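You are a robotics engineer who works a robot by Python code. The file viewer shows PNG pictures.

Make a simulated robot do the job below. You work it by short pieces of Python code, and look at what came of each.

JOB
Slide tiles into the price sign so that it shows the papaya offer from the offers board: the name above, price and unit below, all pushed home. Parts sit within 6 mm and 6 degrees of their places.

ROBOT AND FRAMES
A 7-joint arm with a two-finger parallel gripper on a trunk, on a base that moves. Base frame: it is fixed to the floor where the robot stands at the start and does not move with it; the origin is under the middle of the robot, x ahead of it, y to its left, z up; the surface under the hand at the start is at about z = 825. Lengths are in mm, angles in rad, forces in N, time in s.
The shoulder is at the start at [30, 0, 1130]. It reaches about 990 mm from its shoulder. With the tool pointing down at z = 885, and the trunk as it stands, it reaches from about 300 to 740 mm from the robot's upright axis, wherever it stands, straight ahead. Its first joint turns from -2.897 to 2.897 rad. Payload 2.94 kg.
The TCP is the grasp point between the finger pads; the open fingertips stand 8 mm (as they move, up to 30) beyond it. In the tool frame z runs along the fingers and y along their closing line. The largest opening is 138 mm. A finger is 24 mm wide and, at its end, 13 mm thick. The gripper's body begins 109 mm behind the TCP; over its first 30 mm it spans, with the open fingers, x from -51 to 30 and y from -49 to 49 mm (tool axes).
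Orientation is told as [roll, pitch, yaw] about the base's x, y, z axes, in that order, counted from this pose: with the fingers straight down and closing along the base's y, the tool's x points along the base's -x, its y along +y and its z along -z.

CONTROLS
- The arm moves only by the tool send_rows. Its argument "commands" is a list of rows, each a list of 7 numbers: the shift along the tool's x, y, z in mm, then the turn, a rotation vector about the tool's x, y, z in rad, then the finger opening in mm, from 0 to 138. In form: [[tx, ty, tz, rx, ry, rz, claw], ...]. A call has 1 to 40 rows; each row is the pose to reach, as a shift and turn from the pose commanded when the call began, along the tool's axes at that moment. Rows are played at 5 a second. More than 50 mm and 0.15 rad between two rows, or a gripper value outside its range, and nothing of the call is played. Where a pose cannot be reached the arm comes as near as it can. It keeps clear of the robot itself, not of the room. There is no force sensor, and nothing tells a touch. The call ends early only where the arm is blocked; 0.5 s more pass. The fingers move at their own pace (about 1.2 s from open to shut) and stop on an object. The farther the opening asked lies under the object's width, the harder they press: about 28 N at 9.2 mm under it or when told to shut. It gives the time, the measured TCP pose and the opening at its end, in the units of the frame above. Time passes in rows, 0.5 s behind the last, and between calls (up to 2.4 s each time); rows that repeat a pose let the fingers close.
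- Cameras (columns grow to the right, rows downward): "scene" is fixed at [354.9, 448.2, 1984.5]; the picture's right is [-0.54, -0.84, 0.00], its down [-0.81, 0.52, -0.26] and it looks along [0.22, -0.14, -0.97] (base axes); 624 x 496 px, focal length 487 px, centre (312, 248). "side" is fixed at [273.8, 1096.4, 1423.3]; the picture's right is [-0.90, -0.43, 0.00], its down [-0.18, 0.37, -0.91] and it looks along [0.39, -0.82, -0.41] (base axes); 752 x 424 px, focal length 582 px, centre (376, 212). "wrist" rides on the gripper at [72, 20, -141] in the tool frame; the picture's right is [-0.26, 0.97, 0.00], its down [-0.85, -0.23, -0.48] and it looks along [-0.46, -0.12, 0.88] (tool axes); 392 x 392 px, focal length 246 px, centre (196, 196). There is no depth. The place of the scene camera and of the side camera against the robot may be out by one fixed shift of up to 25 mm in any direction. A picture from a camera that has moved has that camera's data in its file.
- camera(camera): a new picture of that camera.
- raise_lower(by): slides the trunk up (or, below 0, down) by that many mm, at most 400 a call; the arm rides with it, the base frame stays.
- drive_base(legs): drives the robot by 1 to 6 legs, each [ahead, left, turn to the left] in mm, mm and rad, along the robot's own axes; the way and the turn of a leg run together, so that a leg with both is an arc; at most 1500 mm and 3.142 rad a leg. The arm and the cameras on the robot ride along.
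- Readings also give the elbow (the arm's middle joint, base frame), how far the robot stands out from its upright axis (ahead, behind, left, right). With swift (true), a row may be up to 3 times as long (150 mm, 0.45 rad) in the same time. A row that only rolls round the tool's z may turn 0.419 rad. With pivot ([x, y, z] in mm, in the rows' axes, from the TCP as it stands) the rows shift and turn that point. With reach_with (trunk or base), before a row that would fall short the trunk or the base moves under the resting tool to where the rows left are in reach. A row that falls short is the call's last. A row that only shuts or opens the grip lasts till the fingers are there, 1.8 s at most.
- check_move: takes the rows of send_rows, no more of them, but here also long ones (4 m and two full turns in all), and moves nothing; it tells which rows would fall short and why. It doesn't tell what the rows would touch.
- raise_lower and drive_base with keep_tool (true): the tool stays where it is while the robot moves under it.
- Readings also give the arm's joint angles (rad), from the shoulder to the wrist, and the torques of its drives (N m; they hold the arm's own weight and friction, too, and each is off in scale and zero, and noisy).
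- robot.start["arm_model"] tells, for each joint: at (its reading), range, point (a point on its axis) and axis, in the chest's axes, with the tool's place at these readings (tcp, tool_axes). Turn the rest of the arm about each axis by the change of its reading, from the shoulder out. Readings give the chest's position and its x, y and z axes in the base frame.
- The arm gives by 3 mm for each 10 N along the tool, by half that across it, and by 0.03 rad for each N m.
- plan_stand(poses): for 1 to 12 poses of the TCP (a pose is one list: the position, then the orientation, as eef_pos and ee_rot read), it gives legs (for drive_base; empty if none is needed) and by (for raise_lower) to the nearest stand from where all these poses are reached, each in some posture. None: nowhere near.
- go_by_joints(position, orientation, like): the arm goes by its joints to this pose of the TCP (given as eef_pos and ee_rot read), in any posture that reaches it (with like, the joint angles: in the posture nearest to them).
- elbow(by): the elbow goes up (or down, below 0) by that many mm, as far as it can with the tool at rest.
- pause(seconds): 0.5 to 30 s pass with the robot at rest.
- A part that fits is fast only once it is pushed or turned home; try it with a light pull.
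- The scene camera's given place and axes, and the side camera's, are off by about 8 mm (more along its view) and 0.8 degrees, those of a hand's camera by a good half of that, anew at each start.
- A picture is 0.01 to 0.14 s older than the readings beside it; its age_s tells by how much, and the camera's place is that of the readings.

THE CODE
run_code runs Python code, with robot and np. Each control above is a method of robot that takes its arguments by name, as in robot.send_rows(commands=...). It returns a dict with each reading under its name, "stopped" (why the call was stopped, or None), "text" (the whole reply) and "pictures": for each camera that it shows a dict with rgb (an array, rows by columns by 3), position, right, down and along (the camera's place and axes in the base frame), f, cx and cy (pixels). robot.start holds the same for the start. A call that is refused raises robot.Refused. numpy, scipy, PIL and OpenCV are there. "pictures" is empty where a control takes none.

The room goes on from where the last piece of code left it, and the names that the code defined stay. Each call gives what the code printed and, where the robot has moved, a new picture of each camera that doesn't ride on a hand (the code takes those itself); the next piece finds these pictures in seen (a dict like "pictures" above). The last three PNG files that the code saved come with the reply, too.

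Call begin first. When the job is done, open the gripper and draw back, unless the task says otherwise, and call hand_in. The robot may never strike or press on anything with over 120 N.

Request:
begin()

```text
The code runs in /workdir/runs/start0.
time_s: 0.0
eef_pos: [462.5, -18.5, 1232.3]
ee_rot: [0.0, 0.0, 0.001]
finger_gap: 138.0
joint angles: [-0.293, 0.145, -0.389, 1.468, 0.054, 1.539, -0.094]
joint torques: [-2.0, -11.07, 0.5, -7.92, -0.06, 0.26, 0.11]
elbow: [114.6, 13.1, 1479.2]
trunk travel left (down, up): [-350.0, 104.0]
robot x, y, heading: [-0.8, -3.9, 0.002]
stands out: [514.0, 283.0, 283.0, 283.0]
chest position: [-0.4, -0.7, 1129.7]
chest axes: [[1.0, 0.0, 0.0], [0.0, 1.0, 0.0], [0.0, 0.0, 1.0]]
at 0 s; pictures: scene, side
```

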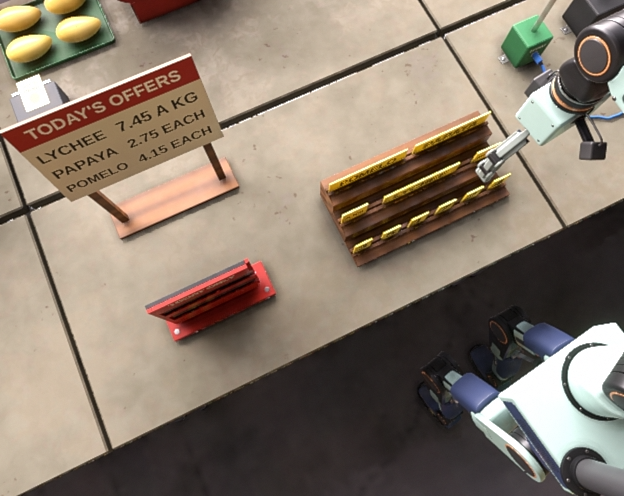

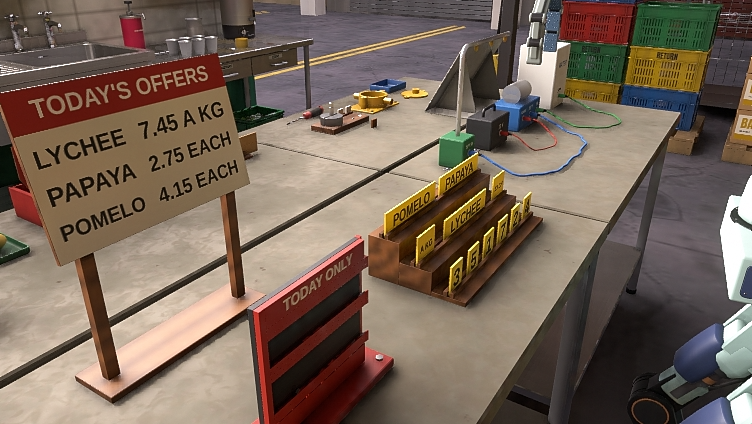

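```python
import numpy as np, cv2
from PIL import Image
s=robot.start
print(s.keys())
print(s['text'])
print(s['arm_model'])
for k,p in s['pictures'].items():
    print(k,{a:b for a,b in p.items() if a!='rgb'})
def crop(p,box,scale,name):
    im=Image.fromarray(p['rgb'] if isinstance(p,dict) else p).crop(box)
    im=im.resize((int(im.width*scale),int(im.height*scale)),Image.LANCZOS); im.save(name)
crop(s['pictures']['side'],(230,130,570,424),3.5,'a.png')
crop(s['pictures']['scene'],(120,90,540,360),3,'b.png')
w=robot.camera(camera='wrist')
print(w['text'])
crop(w['pictures']['wrist'],(0,0,392,392),2,'c.png')
```

```text
dict_keys(['stopped', 'text', 'time_s', 'eef_pos', 'ee_rot', 'finger_gap', 'joint angles', 'joint torques', 'elbow', 'trunk travel left (down, up)', 'robot x, y, heading', 'stands out', 'chest position', 'chest axes', 'pictures', 'arm_model'])
time_s: 0.0
eef_pos: [462.5, -18.5, 1232.3]
ee_rot: [0.0, 0.0, 0.001]
finger_gap: 138.0
joint angles: [-0.293, 0.145, -0.389, 1.468, 0.054, 1.539, -0.094]
joint torques: [-2.0, -11.07, 0.5, -7.92, -0.06, 0.26, 0.11]
elbow: [114.6, 13.1, 1479.2]
trunk travel left (down, up): [-350.0, 104.0]
robot x, y, heading: [-0.8, -3.9, 0.002]
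stands out: [514.0, 283.0, 283.0, 283.0]
chest position: [-0.4, -0.7, 1129.7]
chest axes: [[1.0, 0.0, 0.0], [0.0, 1.0, 0.0], [0.0, 0.0, 1.0]]
{'at': [-0.29356, 0.14469, -0.38938, 1.46835, 0.05463, 1.53921, -0.0939], 'range': [[-2.86234, 2.86234], [-1.46608, 2.05949], [-2.56563, 2.56563], [0.03491, 2.56563], [-2.86234, 2.86234], [-2.00713, 2.00713], [-3.00197, 3.00197]], 'point': [[30.0, 0.0, -140.0], [30.0, 0.0, 0.0], [44.9, 4.5, 106.9], [113.4, 11.7, 351.7], [226.1, 3.0, 382.3], [463.0, -19.3, 374.8], [463.0, -19.3, 304.8]], 'axis': [[0.0, 0.0, -1.0], [-0.2894, 0.9572, 0.0], [0.1381, 0.0417, 0.9895], [0.0918, 0.9943, -0.0548], [0.9951, -0.0936, -0.0315], [0.0936, 0.9956, -0.0001], [0.0001, -0.0001, -1.0]], 'slides': [False, False, False, False, False, False, False], 'tcp': [463.0, -19.3, 102.8], 'tool_axes': [[-1.0, -0.0002, -0.0001], [-0.0002, 1.0, -0.0001], [0.0001, -0.0001, -1.0]]}
scene {'position': array([ 354.9,  448.2, 1984.5]), 'right': array([-0.5398, -0.8418,  0.    ]), 'down': array([-0.8134,  0.5216, -0.2574]), 'along': array([ 0.2167, -0.1389, -0.9663]), 'f': 486.7, 'cx': 312.0, 'cy': 248.0, 'age_s': 0.048}
wrist {'position': array([ 3.8970e+02, -6.0000e-01,  1.3741e+03]), 'right': array([2.621e-01, 9.650e-01, 7.000e-04]), 'down': array([ 0.8487, -0.2309,  0.4758]), 'along': array([ 0.4594, -0.1241, -0.8795]), 'f': 245.5, 'cx': 196.0, 'cy': 196.0, 'age_s': 0.031}
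side {'position': array([ 273.8, 1096.4, 1423.3]), 'right': array([-0.9017, -0.4323,  0.    ]), 'down': array([-0.1785,  0.3722, -0.9108]), 'along': array([ 0.3938, -0.8213, -0.4128]), 'f': 582.5, 'cx': 376.0, 'cy': 212.0, 'age_s': 0.028}
taken
at 0 s; pictures: a.png, b.png, c.png
```

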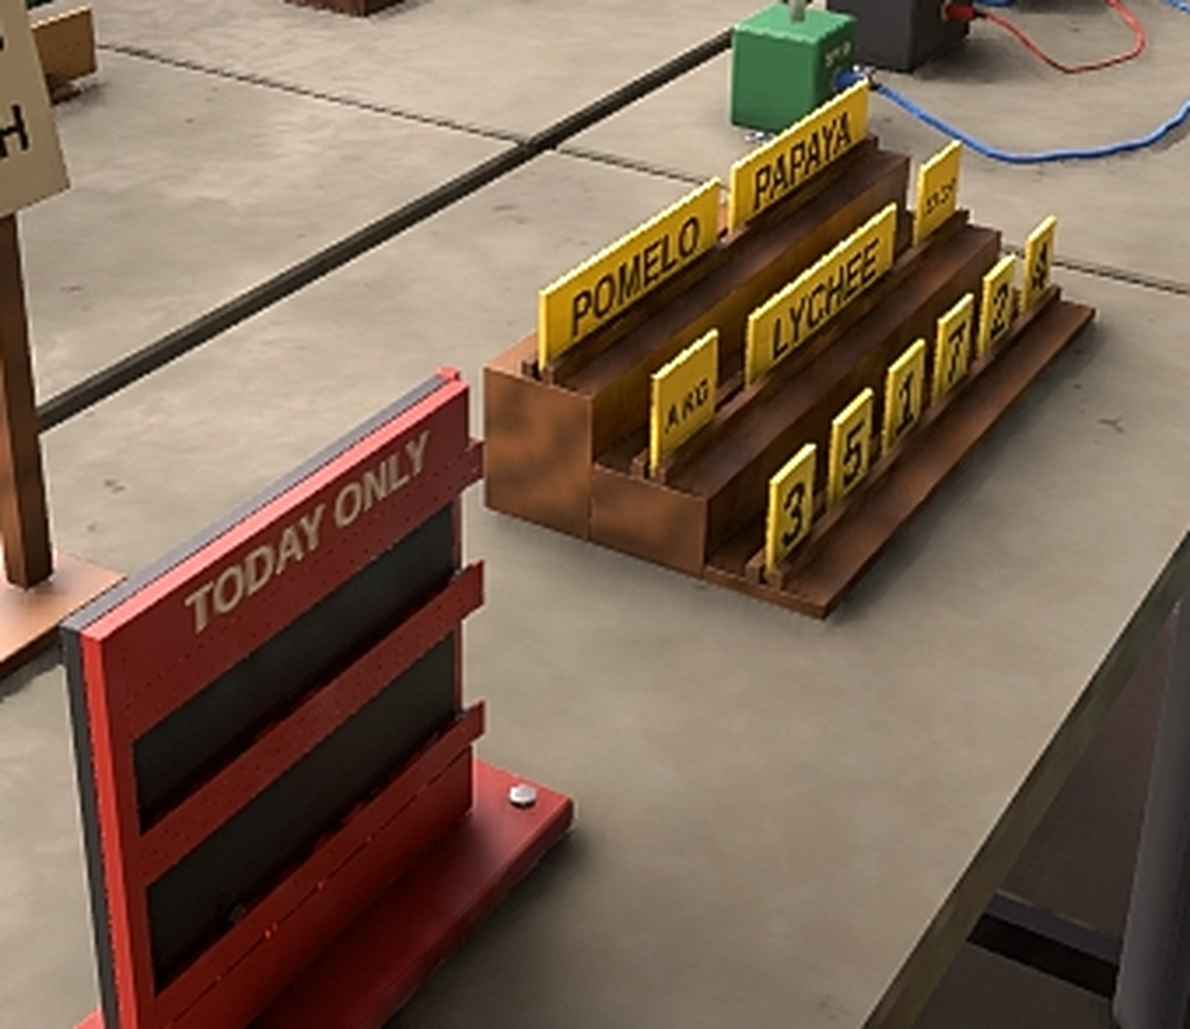

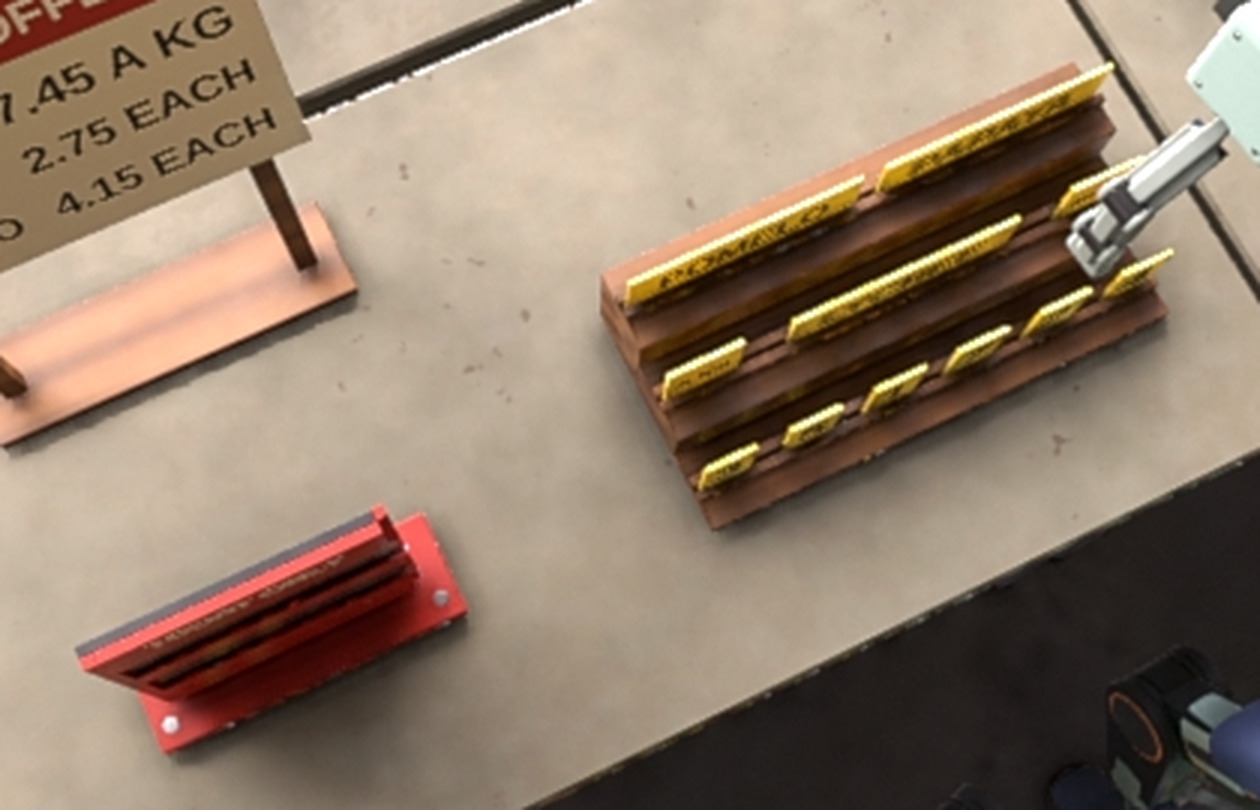

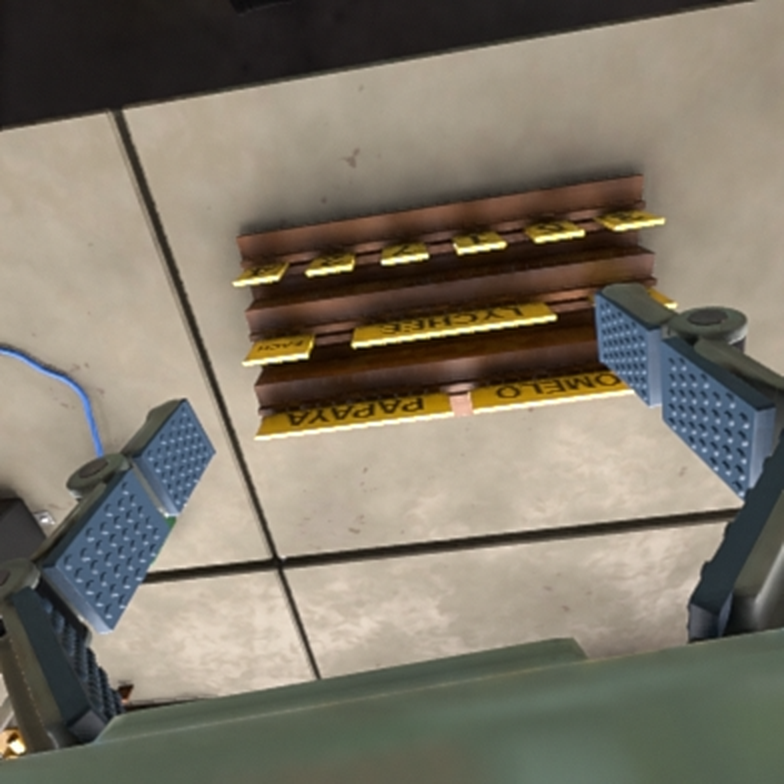

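```python
from scipy.spatial.transform import Rotation as Rot
np.set_printoptions(precision=3,suppress=True,linewidth=160)
R0=np.diag([-1.,1,-1])
def e2R(e): return Rot.from_euler('xyz',e).as_matrix()@R0
def R2e(R): return Rot.from_matrix(R@R0.T).as_euler('xyz')
def ray(p,u,v):
    d=np.array(p['along'])+np.array(p['right'])*(u-p['cx'])/p['f']+np.array(p['down'])*(v-p['cy'])/p['f']
    return np.array(p['position'],float),d/np.linalg.norm(d)
def onz(p,u,v,z):
    o,d=ray(p,u,v); return o+d*(z-o[2])/d[2]
def onplane(p,u,v,P,n):
    o,d=ray(p,u,v); return o+d*np.dot(np.array(P)-o,n)/np.dot(d,n)
def tri(*obs):
    A=np.zeros((3,3));b=np.zeros(3);rs=[]
    for p,u,v in obs:
        o,d=ray(p,u,v);M=np.eye(3)-np.outer(d,d);A+=M;b+=M@o;rs.append((o,M))
    X=np.linalg.solve(A,b)
    return X,[round(float(np.linalg.norm(M@(X-o))),2) for o,M in rs]
def proj(p,X):
    d=np.array(X,float)-p['position']
    z=d@p['along']
    return np.array([p['cx']+p['f']*(d@p['right'])/z,p['cy']+p['f']*(d@p['down'])/z]).T
sc=s['pictures']['scene'];sd=s['pictures']['side'];w0=w['pictures']['wrist']
def S(u,v): return (sc,120+u/3,90+v/3)
def D(u,v): return (sd,230+u/3.5,130+v/3.5)
def W(u,v): return (w0,u/2,v/2)
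print('rack front left',tri(S(714,527),D(824,615),W(642,175)))
print('rack front right',tri(S(1167,314),D(1095,310),W(238,236)))
print('papaya top right',tri(S(1112,65),D(868,80),W(256,438)))
print('3 top left',tri(S(700,478),D(770,480),W(664,220)))
print('sign top right',tri(S(382,507),D(450,370)))
print('sign top left',tri(S(82,660),D(85,632)))
print('sign bolt right',tri(S(440,597),D(522,795)))
print('bolt left',onz(*S(170,724),840))
for u,v in [(0,503),(300,370),(565,226)]: print('table edge',onz(sc,u,v,825))
print('board', onz(sc,122,239,825),onz(sc,239,188,825))
```

```text
rack front left (array([507.578, 223.779, 839.104]), [11.8, 6.25, 12.51])
rack front right (array([ 453.768, -189.971,  847.707]), [12.49, 3.48, 12.21])
papaya top right (array([ 626.096, -210.567,  973.889]), [11.86, 3.26, 14.16])
3 top left (array([539.54 , 219.21 , 903.402]), [5.82, 7.57, 11.36])
sign top right (array([ 617.012,  434.112, 1047.566]), [1.89, 1.89])
sign top left (array([ 637.306,  650.129, 1044.597]), [4.45, 4.45])
sign bolt right (array([586.419, 429.462, 839.631]), [1.58, 1.58])
bolt left [612.632 657.173 840.   ]
table edge [ 498.705 1157.932  825.   ]
table edge [384.276 462.377 825.   ]
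table edge [ 321.943 -280.62   825.   ]
board [888.466 665.355 825.   ] [848.616 352.741 825.   ]
at 0 s; pictures: none, as the robot has not moved
```

```python
print('green box top/pole base',tri((sc,532,30),(sd,458,135)))
crop(sd,(400,0,700,200),4,'a.png')
crop(sc,(440,0,624,200),5,'b.png')
st={'p':np.array(s['eef_pos'],float),'R':e2R(s['ee_rot']),'g':138.}
last=s
Rm=e2R(s['ee_rot'])
CP=Rm.T@(w0['position']-np.array(s['eef_pos'])); CR=Rm.T@np.array([w0['right'],w0['down'],w0['along']]).T
print(CP,CR)
def rows_to(p,R,g,p0,Rs,step=40,rstep=0.12,frm=None):
    pa,Ra=(p0,Rs) if frm is None else frm
    rv=Rot.from_matrix(Ra.T@R).as_rotvec()
    n=int(max(1,np.ceil(np.linalg.norm(p-pa)/step),np.ceil(np.linalg.norm(rv)/rstep)))
    out=[]
    for i in range(1,n+1):
        t=i/n
        pi=pa+(p-pa)*t; Ri=Ra@Rot.from_rotvec(rv*t).as_matrix()
        out.append([float(x) for x in list(Rs.T@(pi-p0))+list(Rot.from_matrix(Rs.T@Ri).as_rotvec())+[g]])
    return out
def meas(r): return np.array(r['eef_pos'],float),e2R(r['ee_rot'])
def rep(r):
    print('t',r['time_s'],'pos',r['eef_pos'],'rot',r['ee_rot'],'gap',r['finger_gap'],'q',r['joint angles'],'stopped',r['stopped'])
def move(p=None,R=None,g=None,step=40,rstep=0.12,hold=0,quiet=False):
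    global last
    p=st['p'] if p is None else np.array(p,float); R=st['R'] if R is None else R; g=st['g'] if g is None else g
    rows=rows_to(p,R,g,st['p'],st['R'],step,rstep)
    rows+= [rows[-1]]*hold
    assert len(rows)<=40,len(rows)
    r=robot.send_rows(commands=rows); last=r
    pm,Rm=meas(r)
    err=np.linalg.norm(pm-p); rerr=np.linalg.norm(Rot.from_matrix(Rm.T@R).as_rotvec())
    st['g']=g
    if r['stopped'] or err>8 or rerr>0.06:
        print('!!! off',err,rerr,r['text']); st['p'],st['R']=pm,Rm
        raise RuntimeError('move fell short')
    st['p'],st['R']=p,R
    if not quiet: rep(r); print('  err',pm-p,Rot.from_matrix(Rm@R.T).as_rotvec())
    return r
def check(p,R,frm=None):
    rows=rows_to(np.array(p,float),R,st['g'],st['p'],st['R'],100,0.3)
    r=robot.check_move(commands=rows); print(r['text']); return r
views={}
def snap(name,cam='wrist'):
    r=robot.camera(camera=cam); p=dict(r['pictures'][cam]); p['tp'],p['tR']=meas(last); views[name]=p; return p
R=e2R([0,-0.6,0.3]); print(R)
check([480,330,1130],R)
```

```text
green box top/pole base (array([ 771.218, -488.93 ,  925.816]), [2.91, 2.91])
[  72.782   17.973 -141.8  ] [[-0.263 -0.848 -0.459]
 [ 0.965 -0.232 -0.125]
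 [-0.001 -0.476  0.88 ]]
[[-0.788 -0.296  0.539]
 [-0.244  0.955  0.167]
 [-0.565  0.    -0.825]]
every row is in reach
at 0 s; pictures: scene, side, a.png, b.png
```

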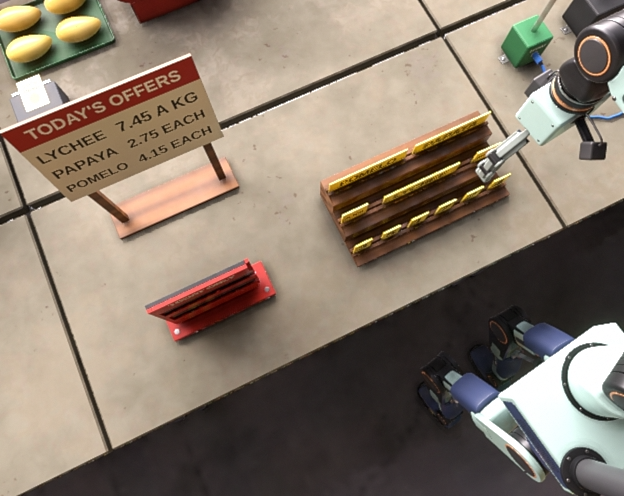

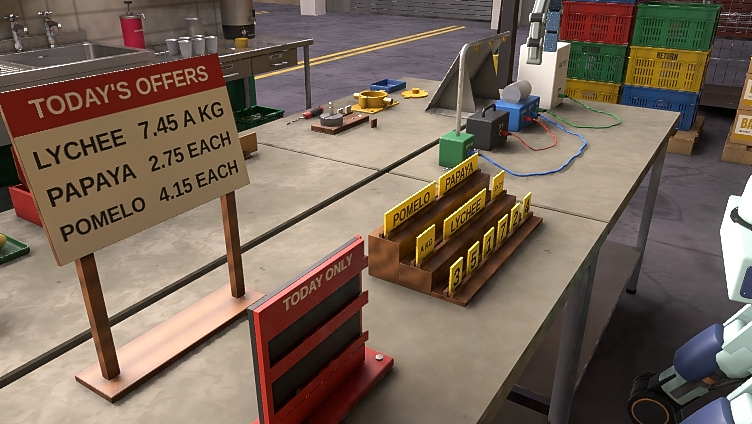

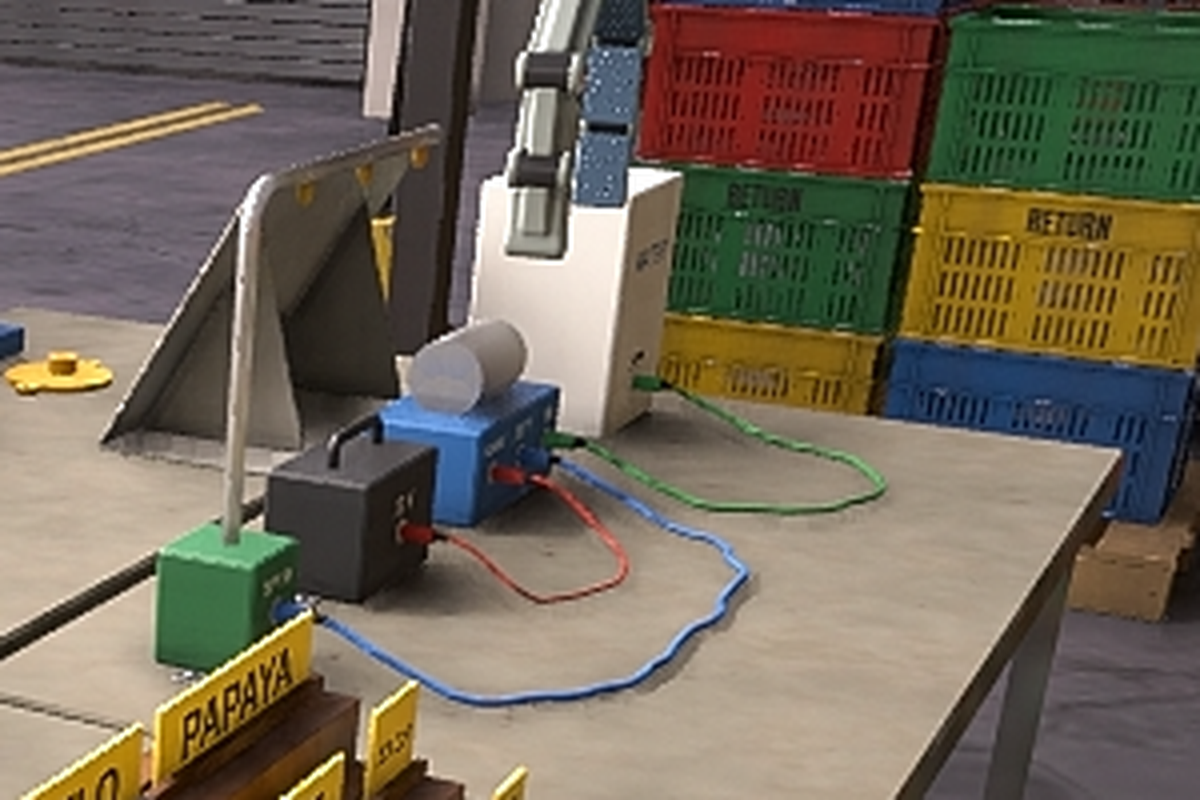

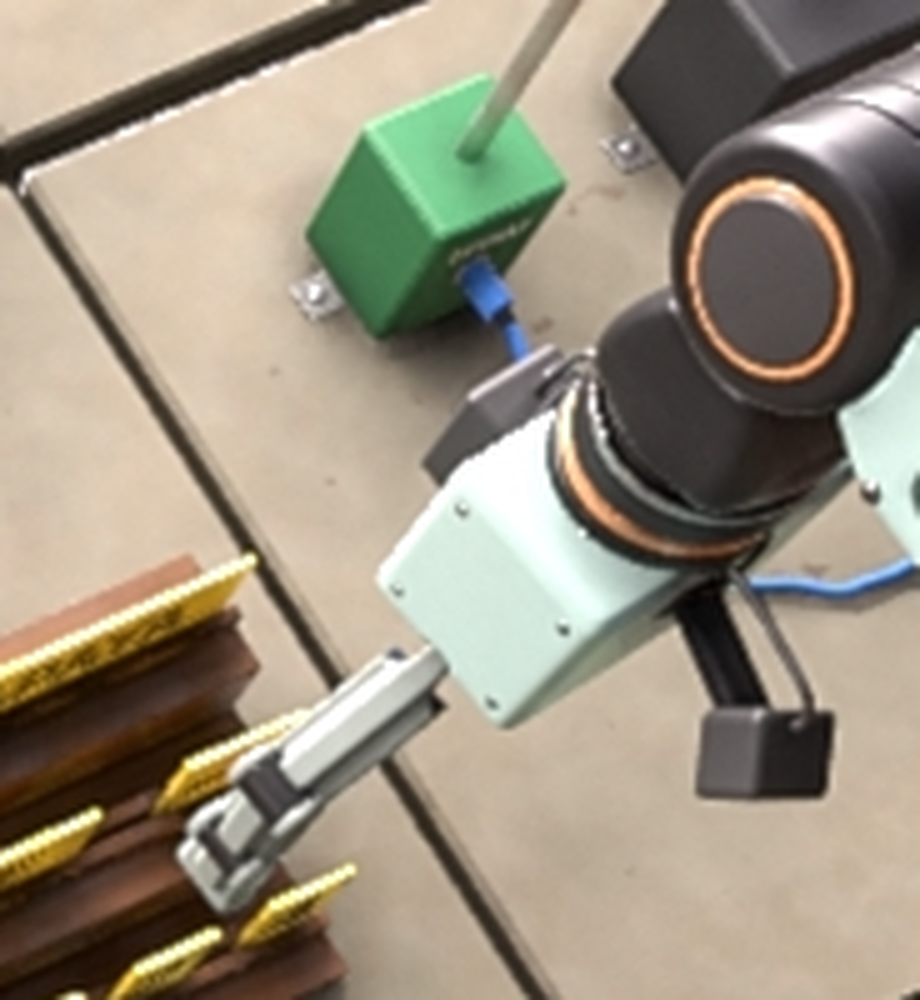

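```python
def show(p,name,scale=3,rot=0,box=None):
    im=Image.fromarray(p['rgb'])
    if box: im=im.crop(box)
    im=im.resize((int(im.width*scale),int(im.height*scale)),Image.BICUBIC)
    if rot: im=im.rotate(rot,expand=True)
    im.save(name)
move([470,400,1110],e2R([0,-0.55,0.35]))
show(snap('s1'),'a.png')
check([510,470,990],e2R([0,-0.85,0.3]))
```

```text
t 2.7 pos [470.3, 399.4, 1109.4] rot [-0.007, -0.547, 0.349] gap 138.0 q [-0.869, 0.295, -0.016, 1.728, -0.419, 0.674, 0.777] stopped None
  err [ 0.3 -0.6 -0.6] [-0.007  0.001 -0.005]
every row is in reach
at 3 s; pictures: scene, side, a.png
```

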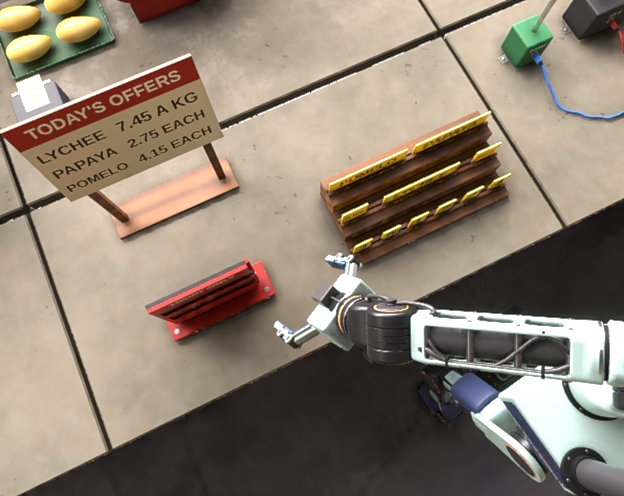

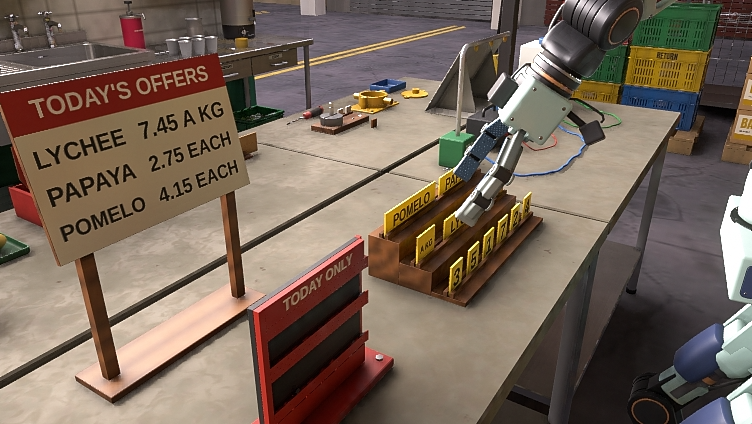

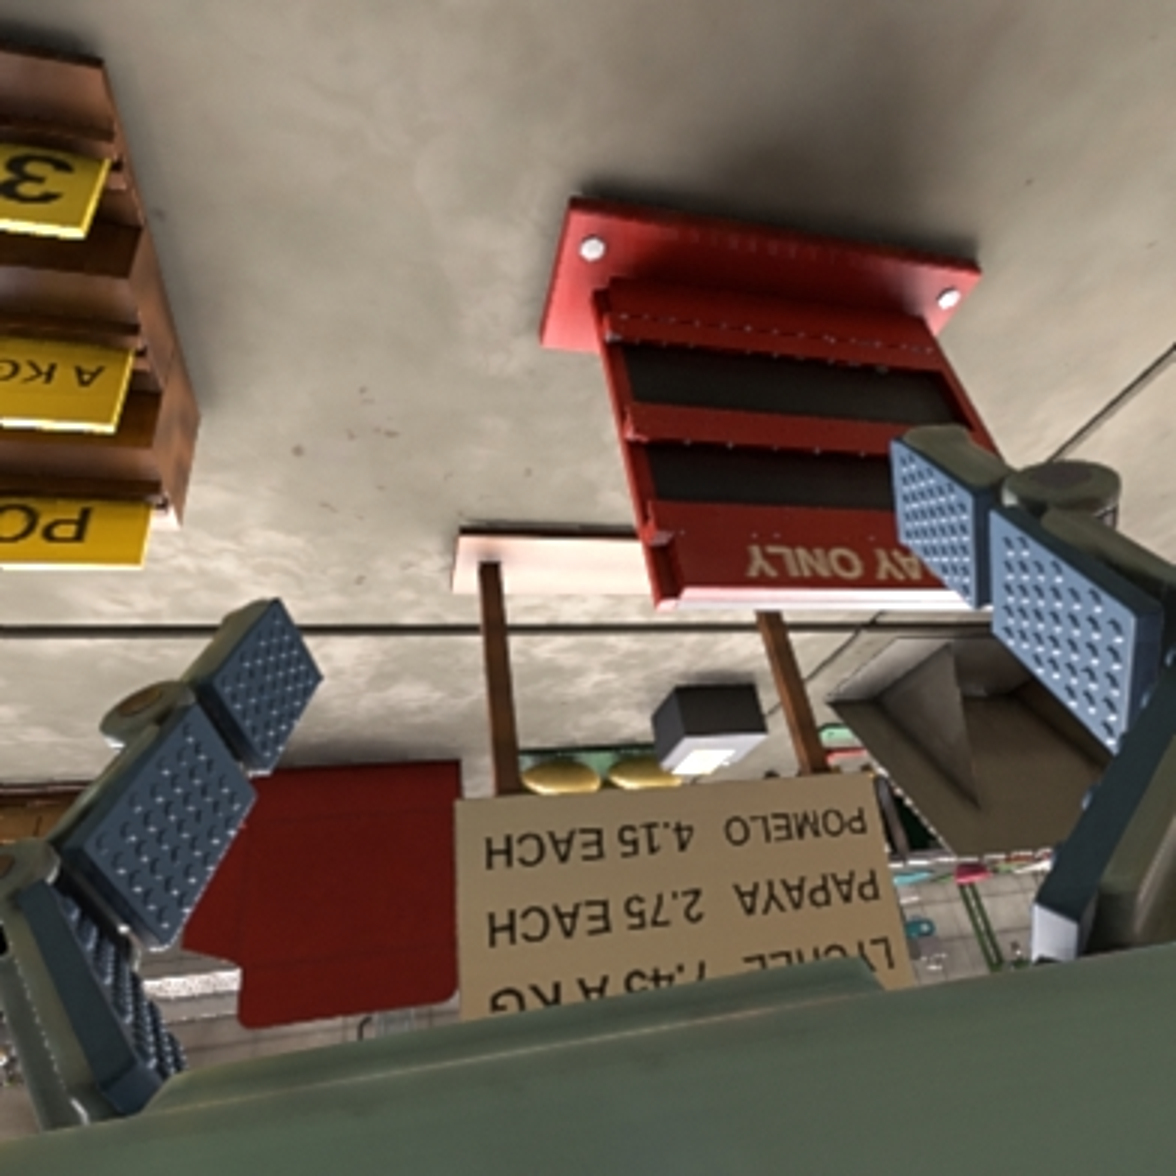

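```python
move([535,480,955],e2R([0,-0.9,0.1]))
show(snap('s2'),'a.png',rot=180)
```

```text
t 4.2 pos [534.4, 480.1, 955.9] rot [0.001, -0.9, 0.093] gap 138.0 q [-1.424, 0.901, -0.616, 1.593, -0.892, 0.354, 1.829] stopped None
  err [-0.6  0.1  0.9] [ 0.001  0.    -0.006]
at 4 s; pictures: scene, side, a.png
```

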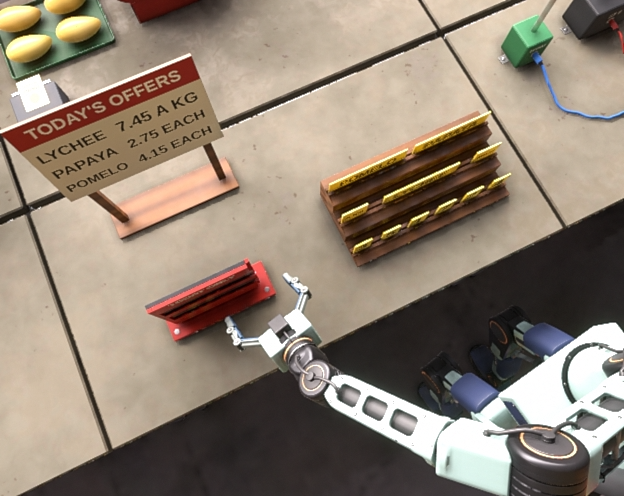

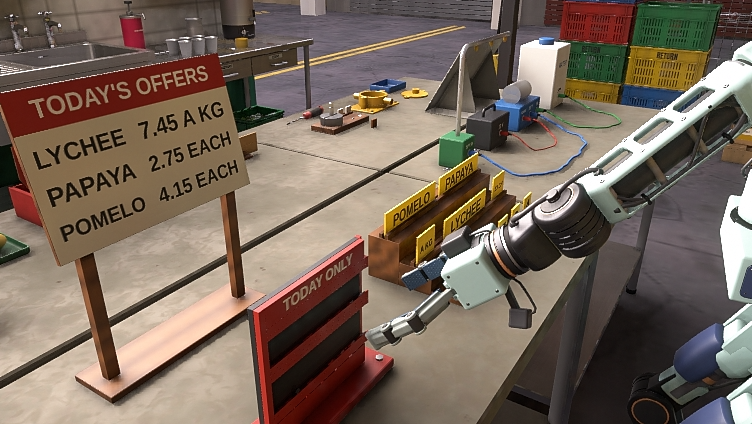

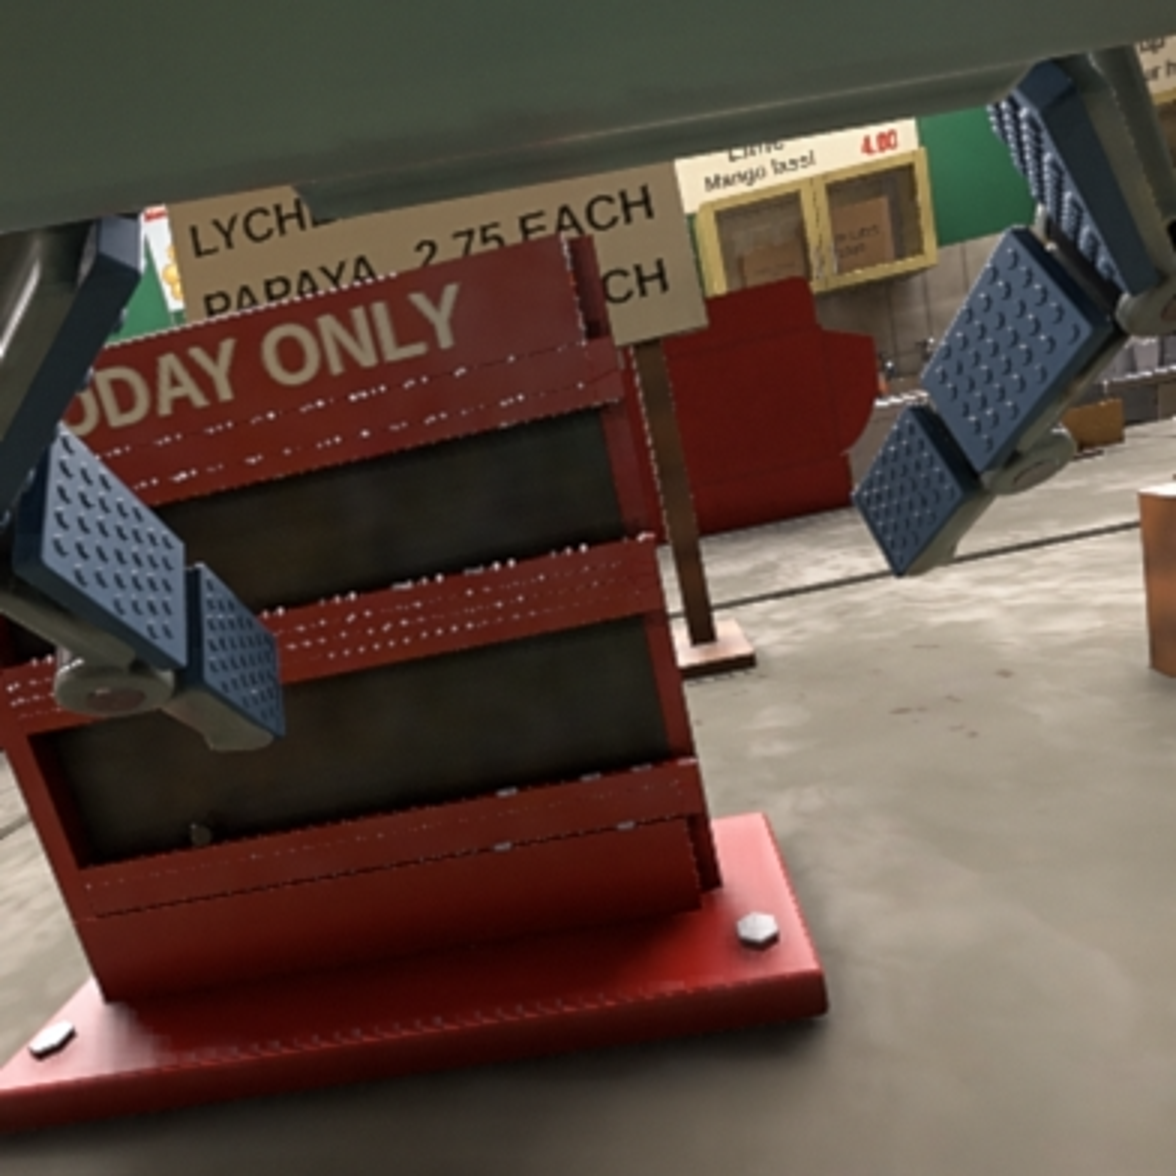

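```python
def Rt(theta,psi):
    # tool tilted by theta toward the sign's left (u), camera underneath; psi = yaw of the plane (u=(-sin psi,cos psi))
    u=np.array([-np.sin(psi),np.cos(psi),0]);Z=np.array([0,0,1.])
    z=np.sin(theta)*u-np.cos(theta)*Z; x=-np.cos(theta)*u-np.sin(theta)*Z
    return np.array([x,np.cross(z,x),z]).T
move([520,440,950],e2R([0,-0.8,0.6]))
show(snap('s3'),'a.png',rot=180)
print(R2e(Rt(0.7,-0.1)))
check([560,370,1000],Rt(0.7,-0.3))
```

```text
t 5.7 pos [521.1, 439.6, 949.7] rot [-0.005, -0.804, 0.604] gap 138.0 q [-1.546, 0.925, -1.026, 1.913, -1.033, -0.468, 1.653] stopped None
  err [ 1.1 -0.4 -0.3] [-0.001 -0.005  0.   ]
[-0.    -0.7    1.471]
every row is in reach
at 6 s; pictures: scene, side, a.png
```

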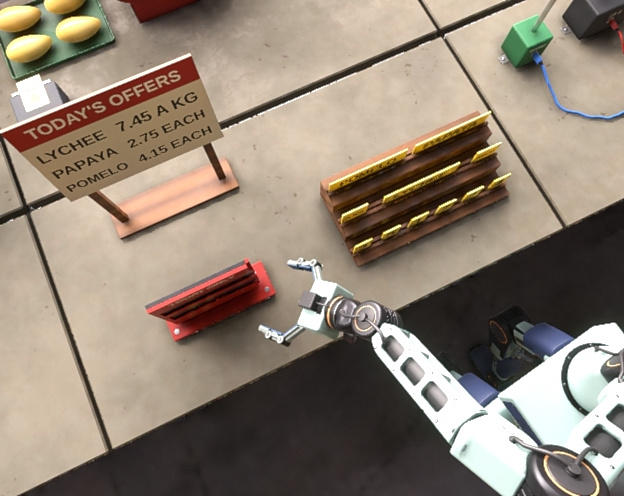

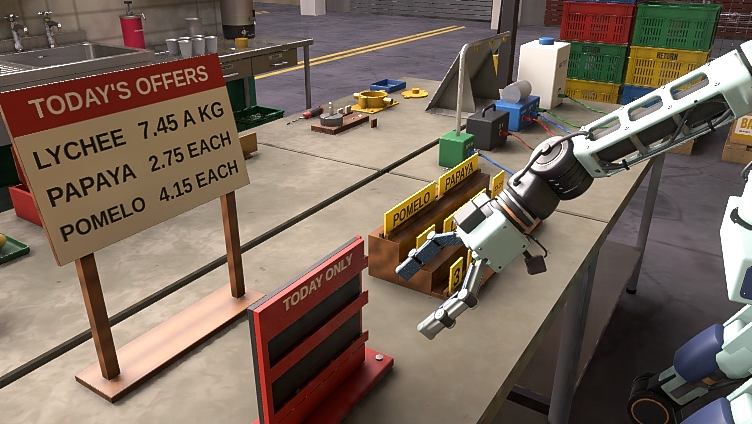

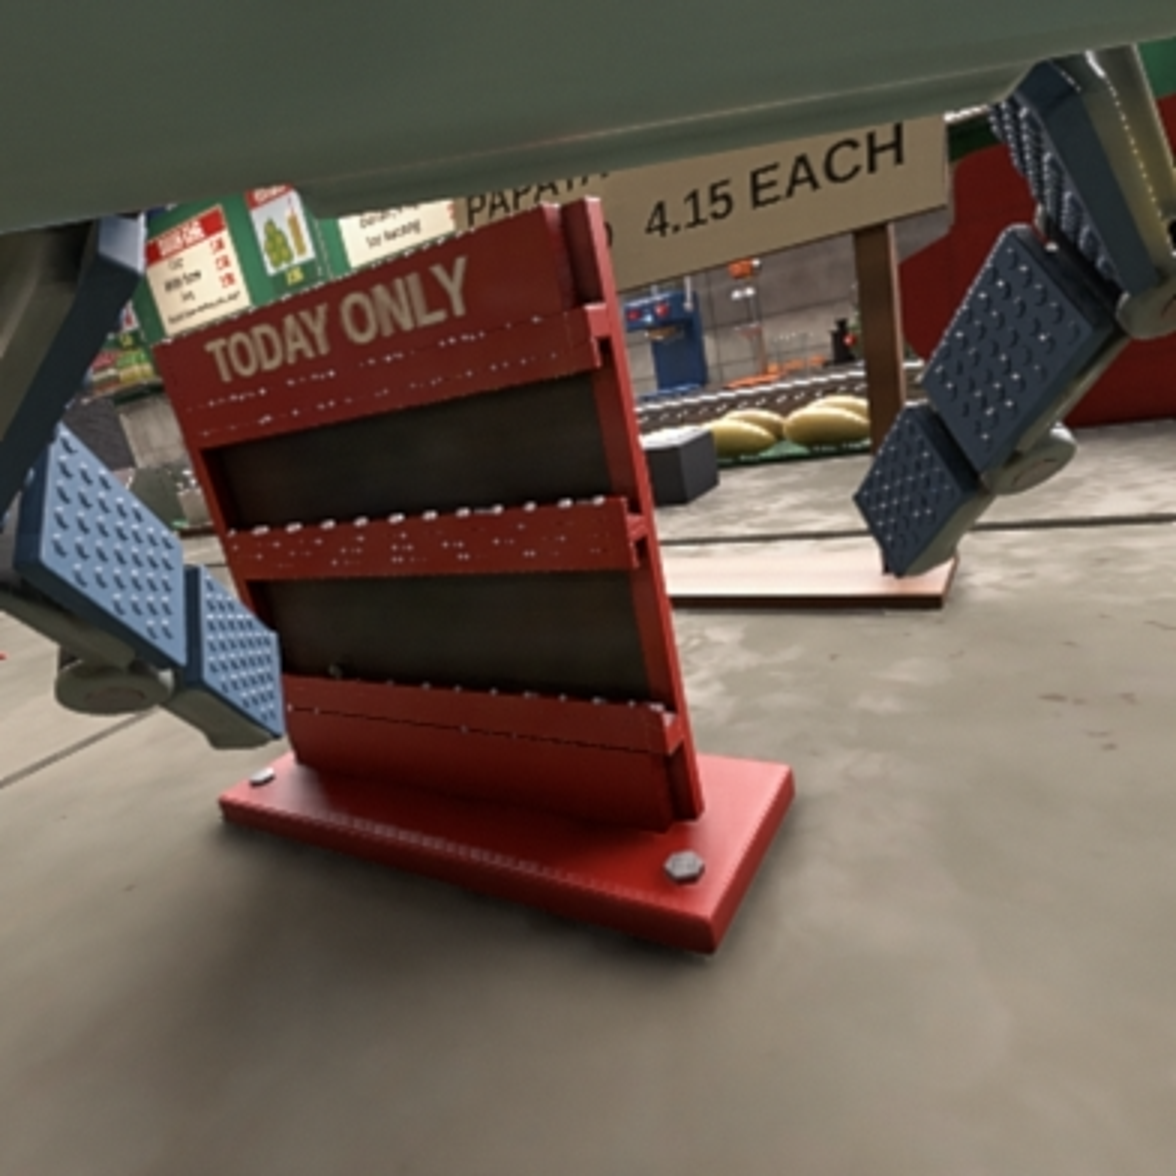

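```python
move([540,400,1010],e2R([0,-0.75,0.9]),quiet=True)
move([580,410,990],Rt(0.7,-0.4))
show(snap('s4'),'a.png',rot=180)
move([605,410,980],Rt(0.7,-0.1))
show(snap('s5'),'b.png',rot=180)
```

```text
t 7.9 pos [580.3, 409.4, 989.6] rot [-0.005, -0.697, 1.174] gap 138.0 q [-1.1, 0.908, -0.97, 1.587, -1.524, -1.016, 1.475] stopped None
  err [ 0.3 -0.6 -0.4] [-0.004 -0.002 -0.   ]
t 8.9 pos [606.2, 410.3, 979.9] rot [0.0, -0.7, 1.476] gap 138.0 q [-0.887, 1.037, -0.909, 1.292, -1.583, -1.267, 1.342] stopped None
  err [ 1.2  0.3 -0.1] [ 0.    -0.     0.005]
at 9 s; pictures: scene, side, a.png, b.png
```

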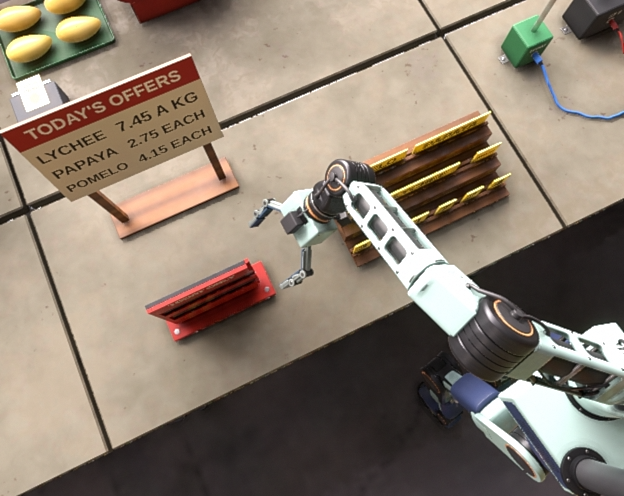

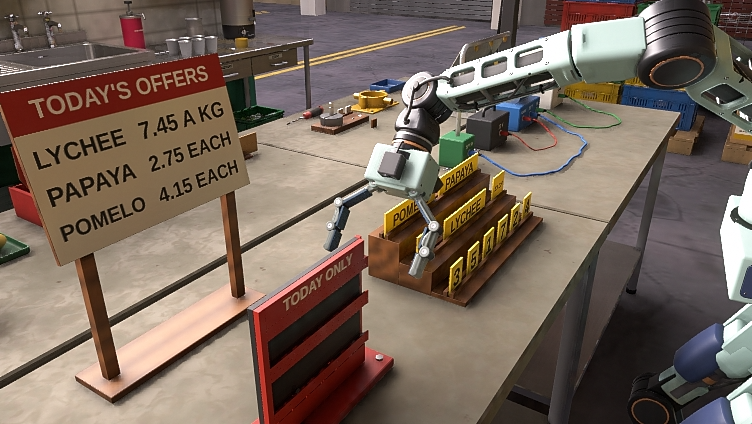

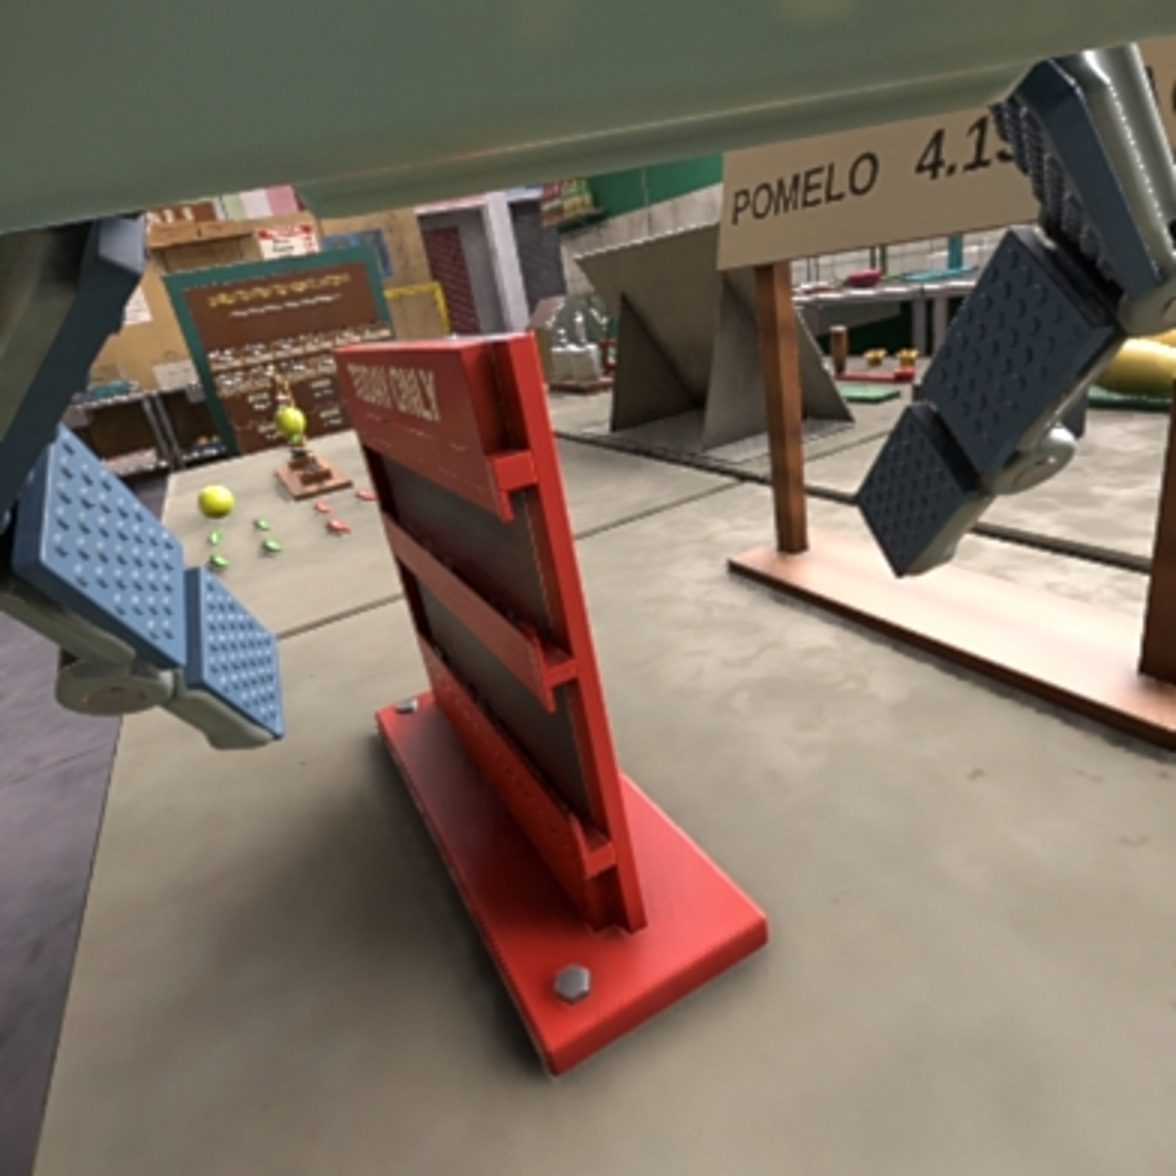

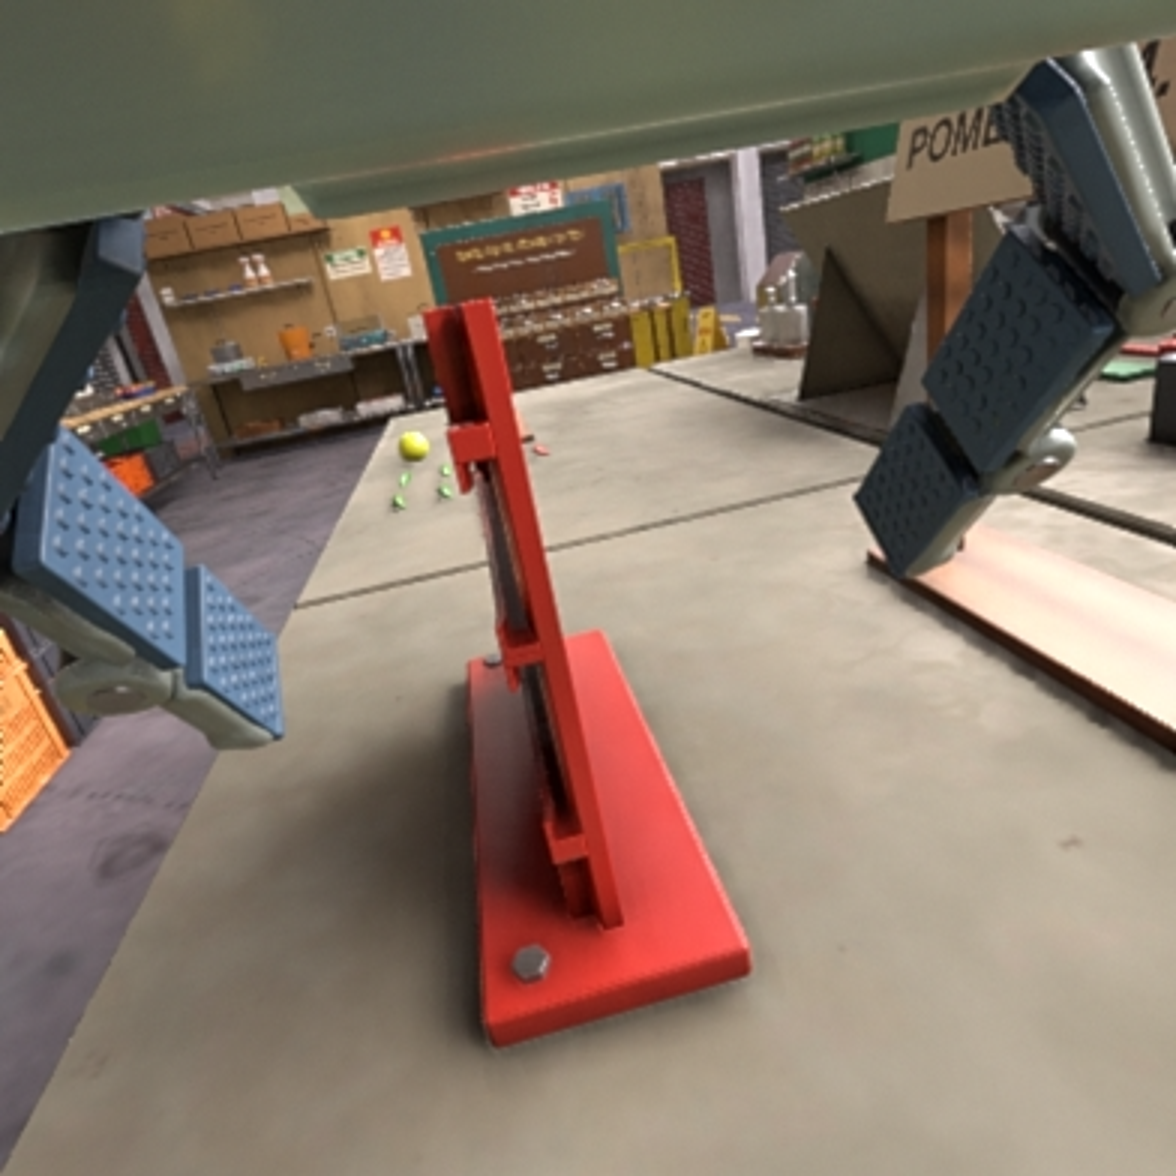

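```python
from PIL import ImageDraw
def zoom(p,box,sc_,name=None,gamma=0.7,pts=None,lines=None,rot=True):
    # box in 180-rotated pixel coordinates
    a=p['rgb'][::-1,::-1] if rot else p['rgb']
    a=(255*(a/255.)**gamma).astype(np.uint8)
    im=Image.fromarray(a).crop(box); im=im.resize((int(im.width*sc_),int(im.height*sc_)),Image.BICUBIC)
    d=ImageDraw.Draw(im)
    for x in range((box[0]//10+1)*10,box[2],10):
        X=(x-box[0])*sc_; d.line([(X,0),(X,6)],fill=(0,255,255)); d.text((X+2,6),str(x),fill=(0,255,255))
    for y in range((box[1]//10+1)*10,box[3],10):
        Y=(y-box[1])*sc_; d.line([(0,Y),(6,Y)],fill=(0,255,255)); d.text((8,Y-5),str(y),fill=(0,255,255))
    H,Wd=p['rgb'].shape[:2]
    def cv(X):
        q=proj(p,X)
        if rot: q=np.array([Wd,H])-q
        return tuple((q-np.array(box[:2]))*sc_)
    for X in (pts if pts is not None else []):
        x,y=cv(X); d.ellipse([x-2,y-2,x+2,y+2],outline=(0,255,0))
    for L in (lines or []):
        d.line([cv(X) for X in L],fill=(0,255,0) ,width=1)
    if name: im.save(name)
    return im
def side_by(ims,name):
    W_=sum(i.width for i in ims)+10*(len(ims)-1);H=max(i.height for i in ims)
    o=Image.new('RGB',(W_,H));x=0
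    for i in ims: o.paste(i,(x,0));x+=i.width+10
    o.save(name)
side_by([zoom(views['s4'],(140,100,220,240),8),zoom(views['s5'],(130,90,210,240),8)],'a.png')
side_by([zoom(views['s4'],(165,230,265,365),7),zoom(views['s5'],(155,230,255,365),7)],'b.png')
side_by([zoom(views['s2'],(170,70,235,210),8),zoom(views['s3'],(170,60,235,200),8)],'c.png')
```

```text
at 9 s; pictures: a.png, b.png, c.png
```

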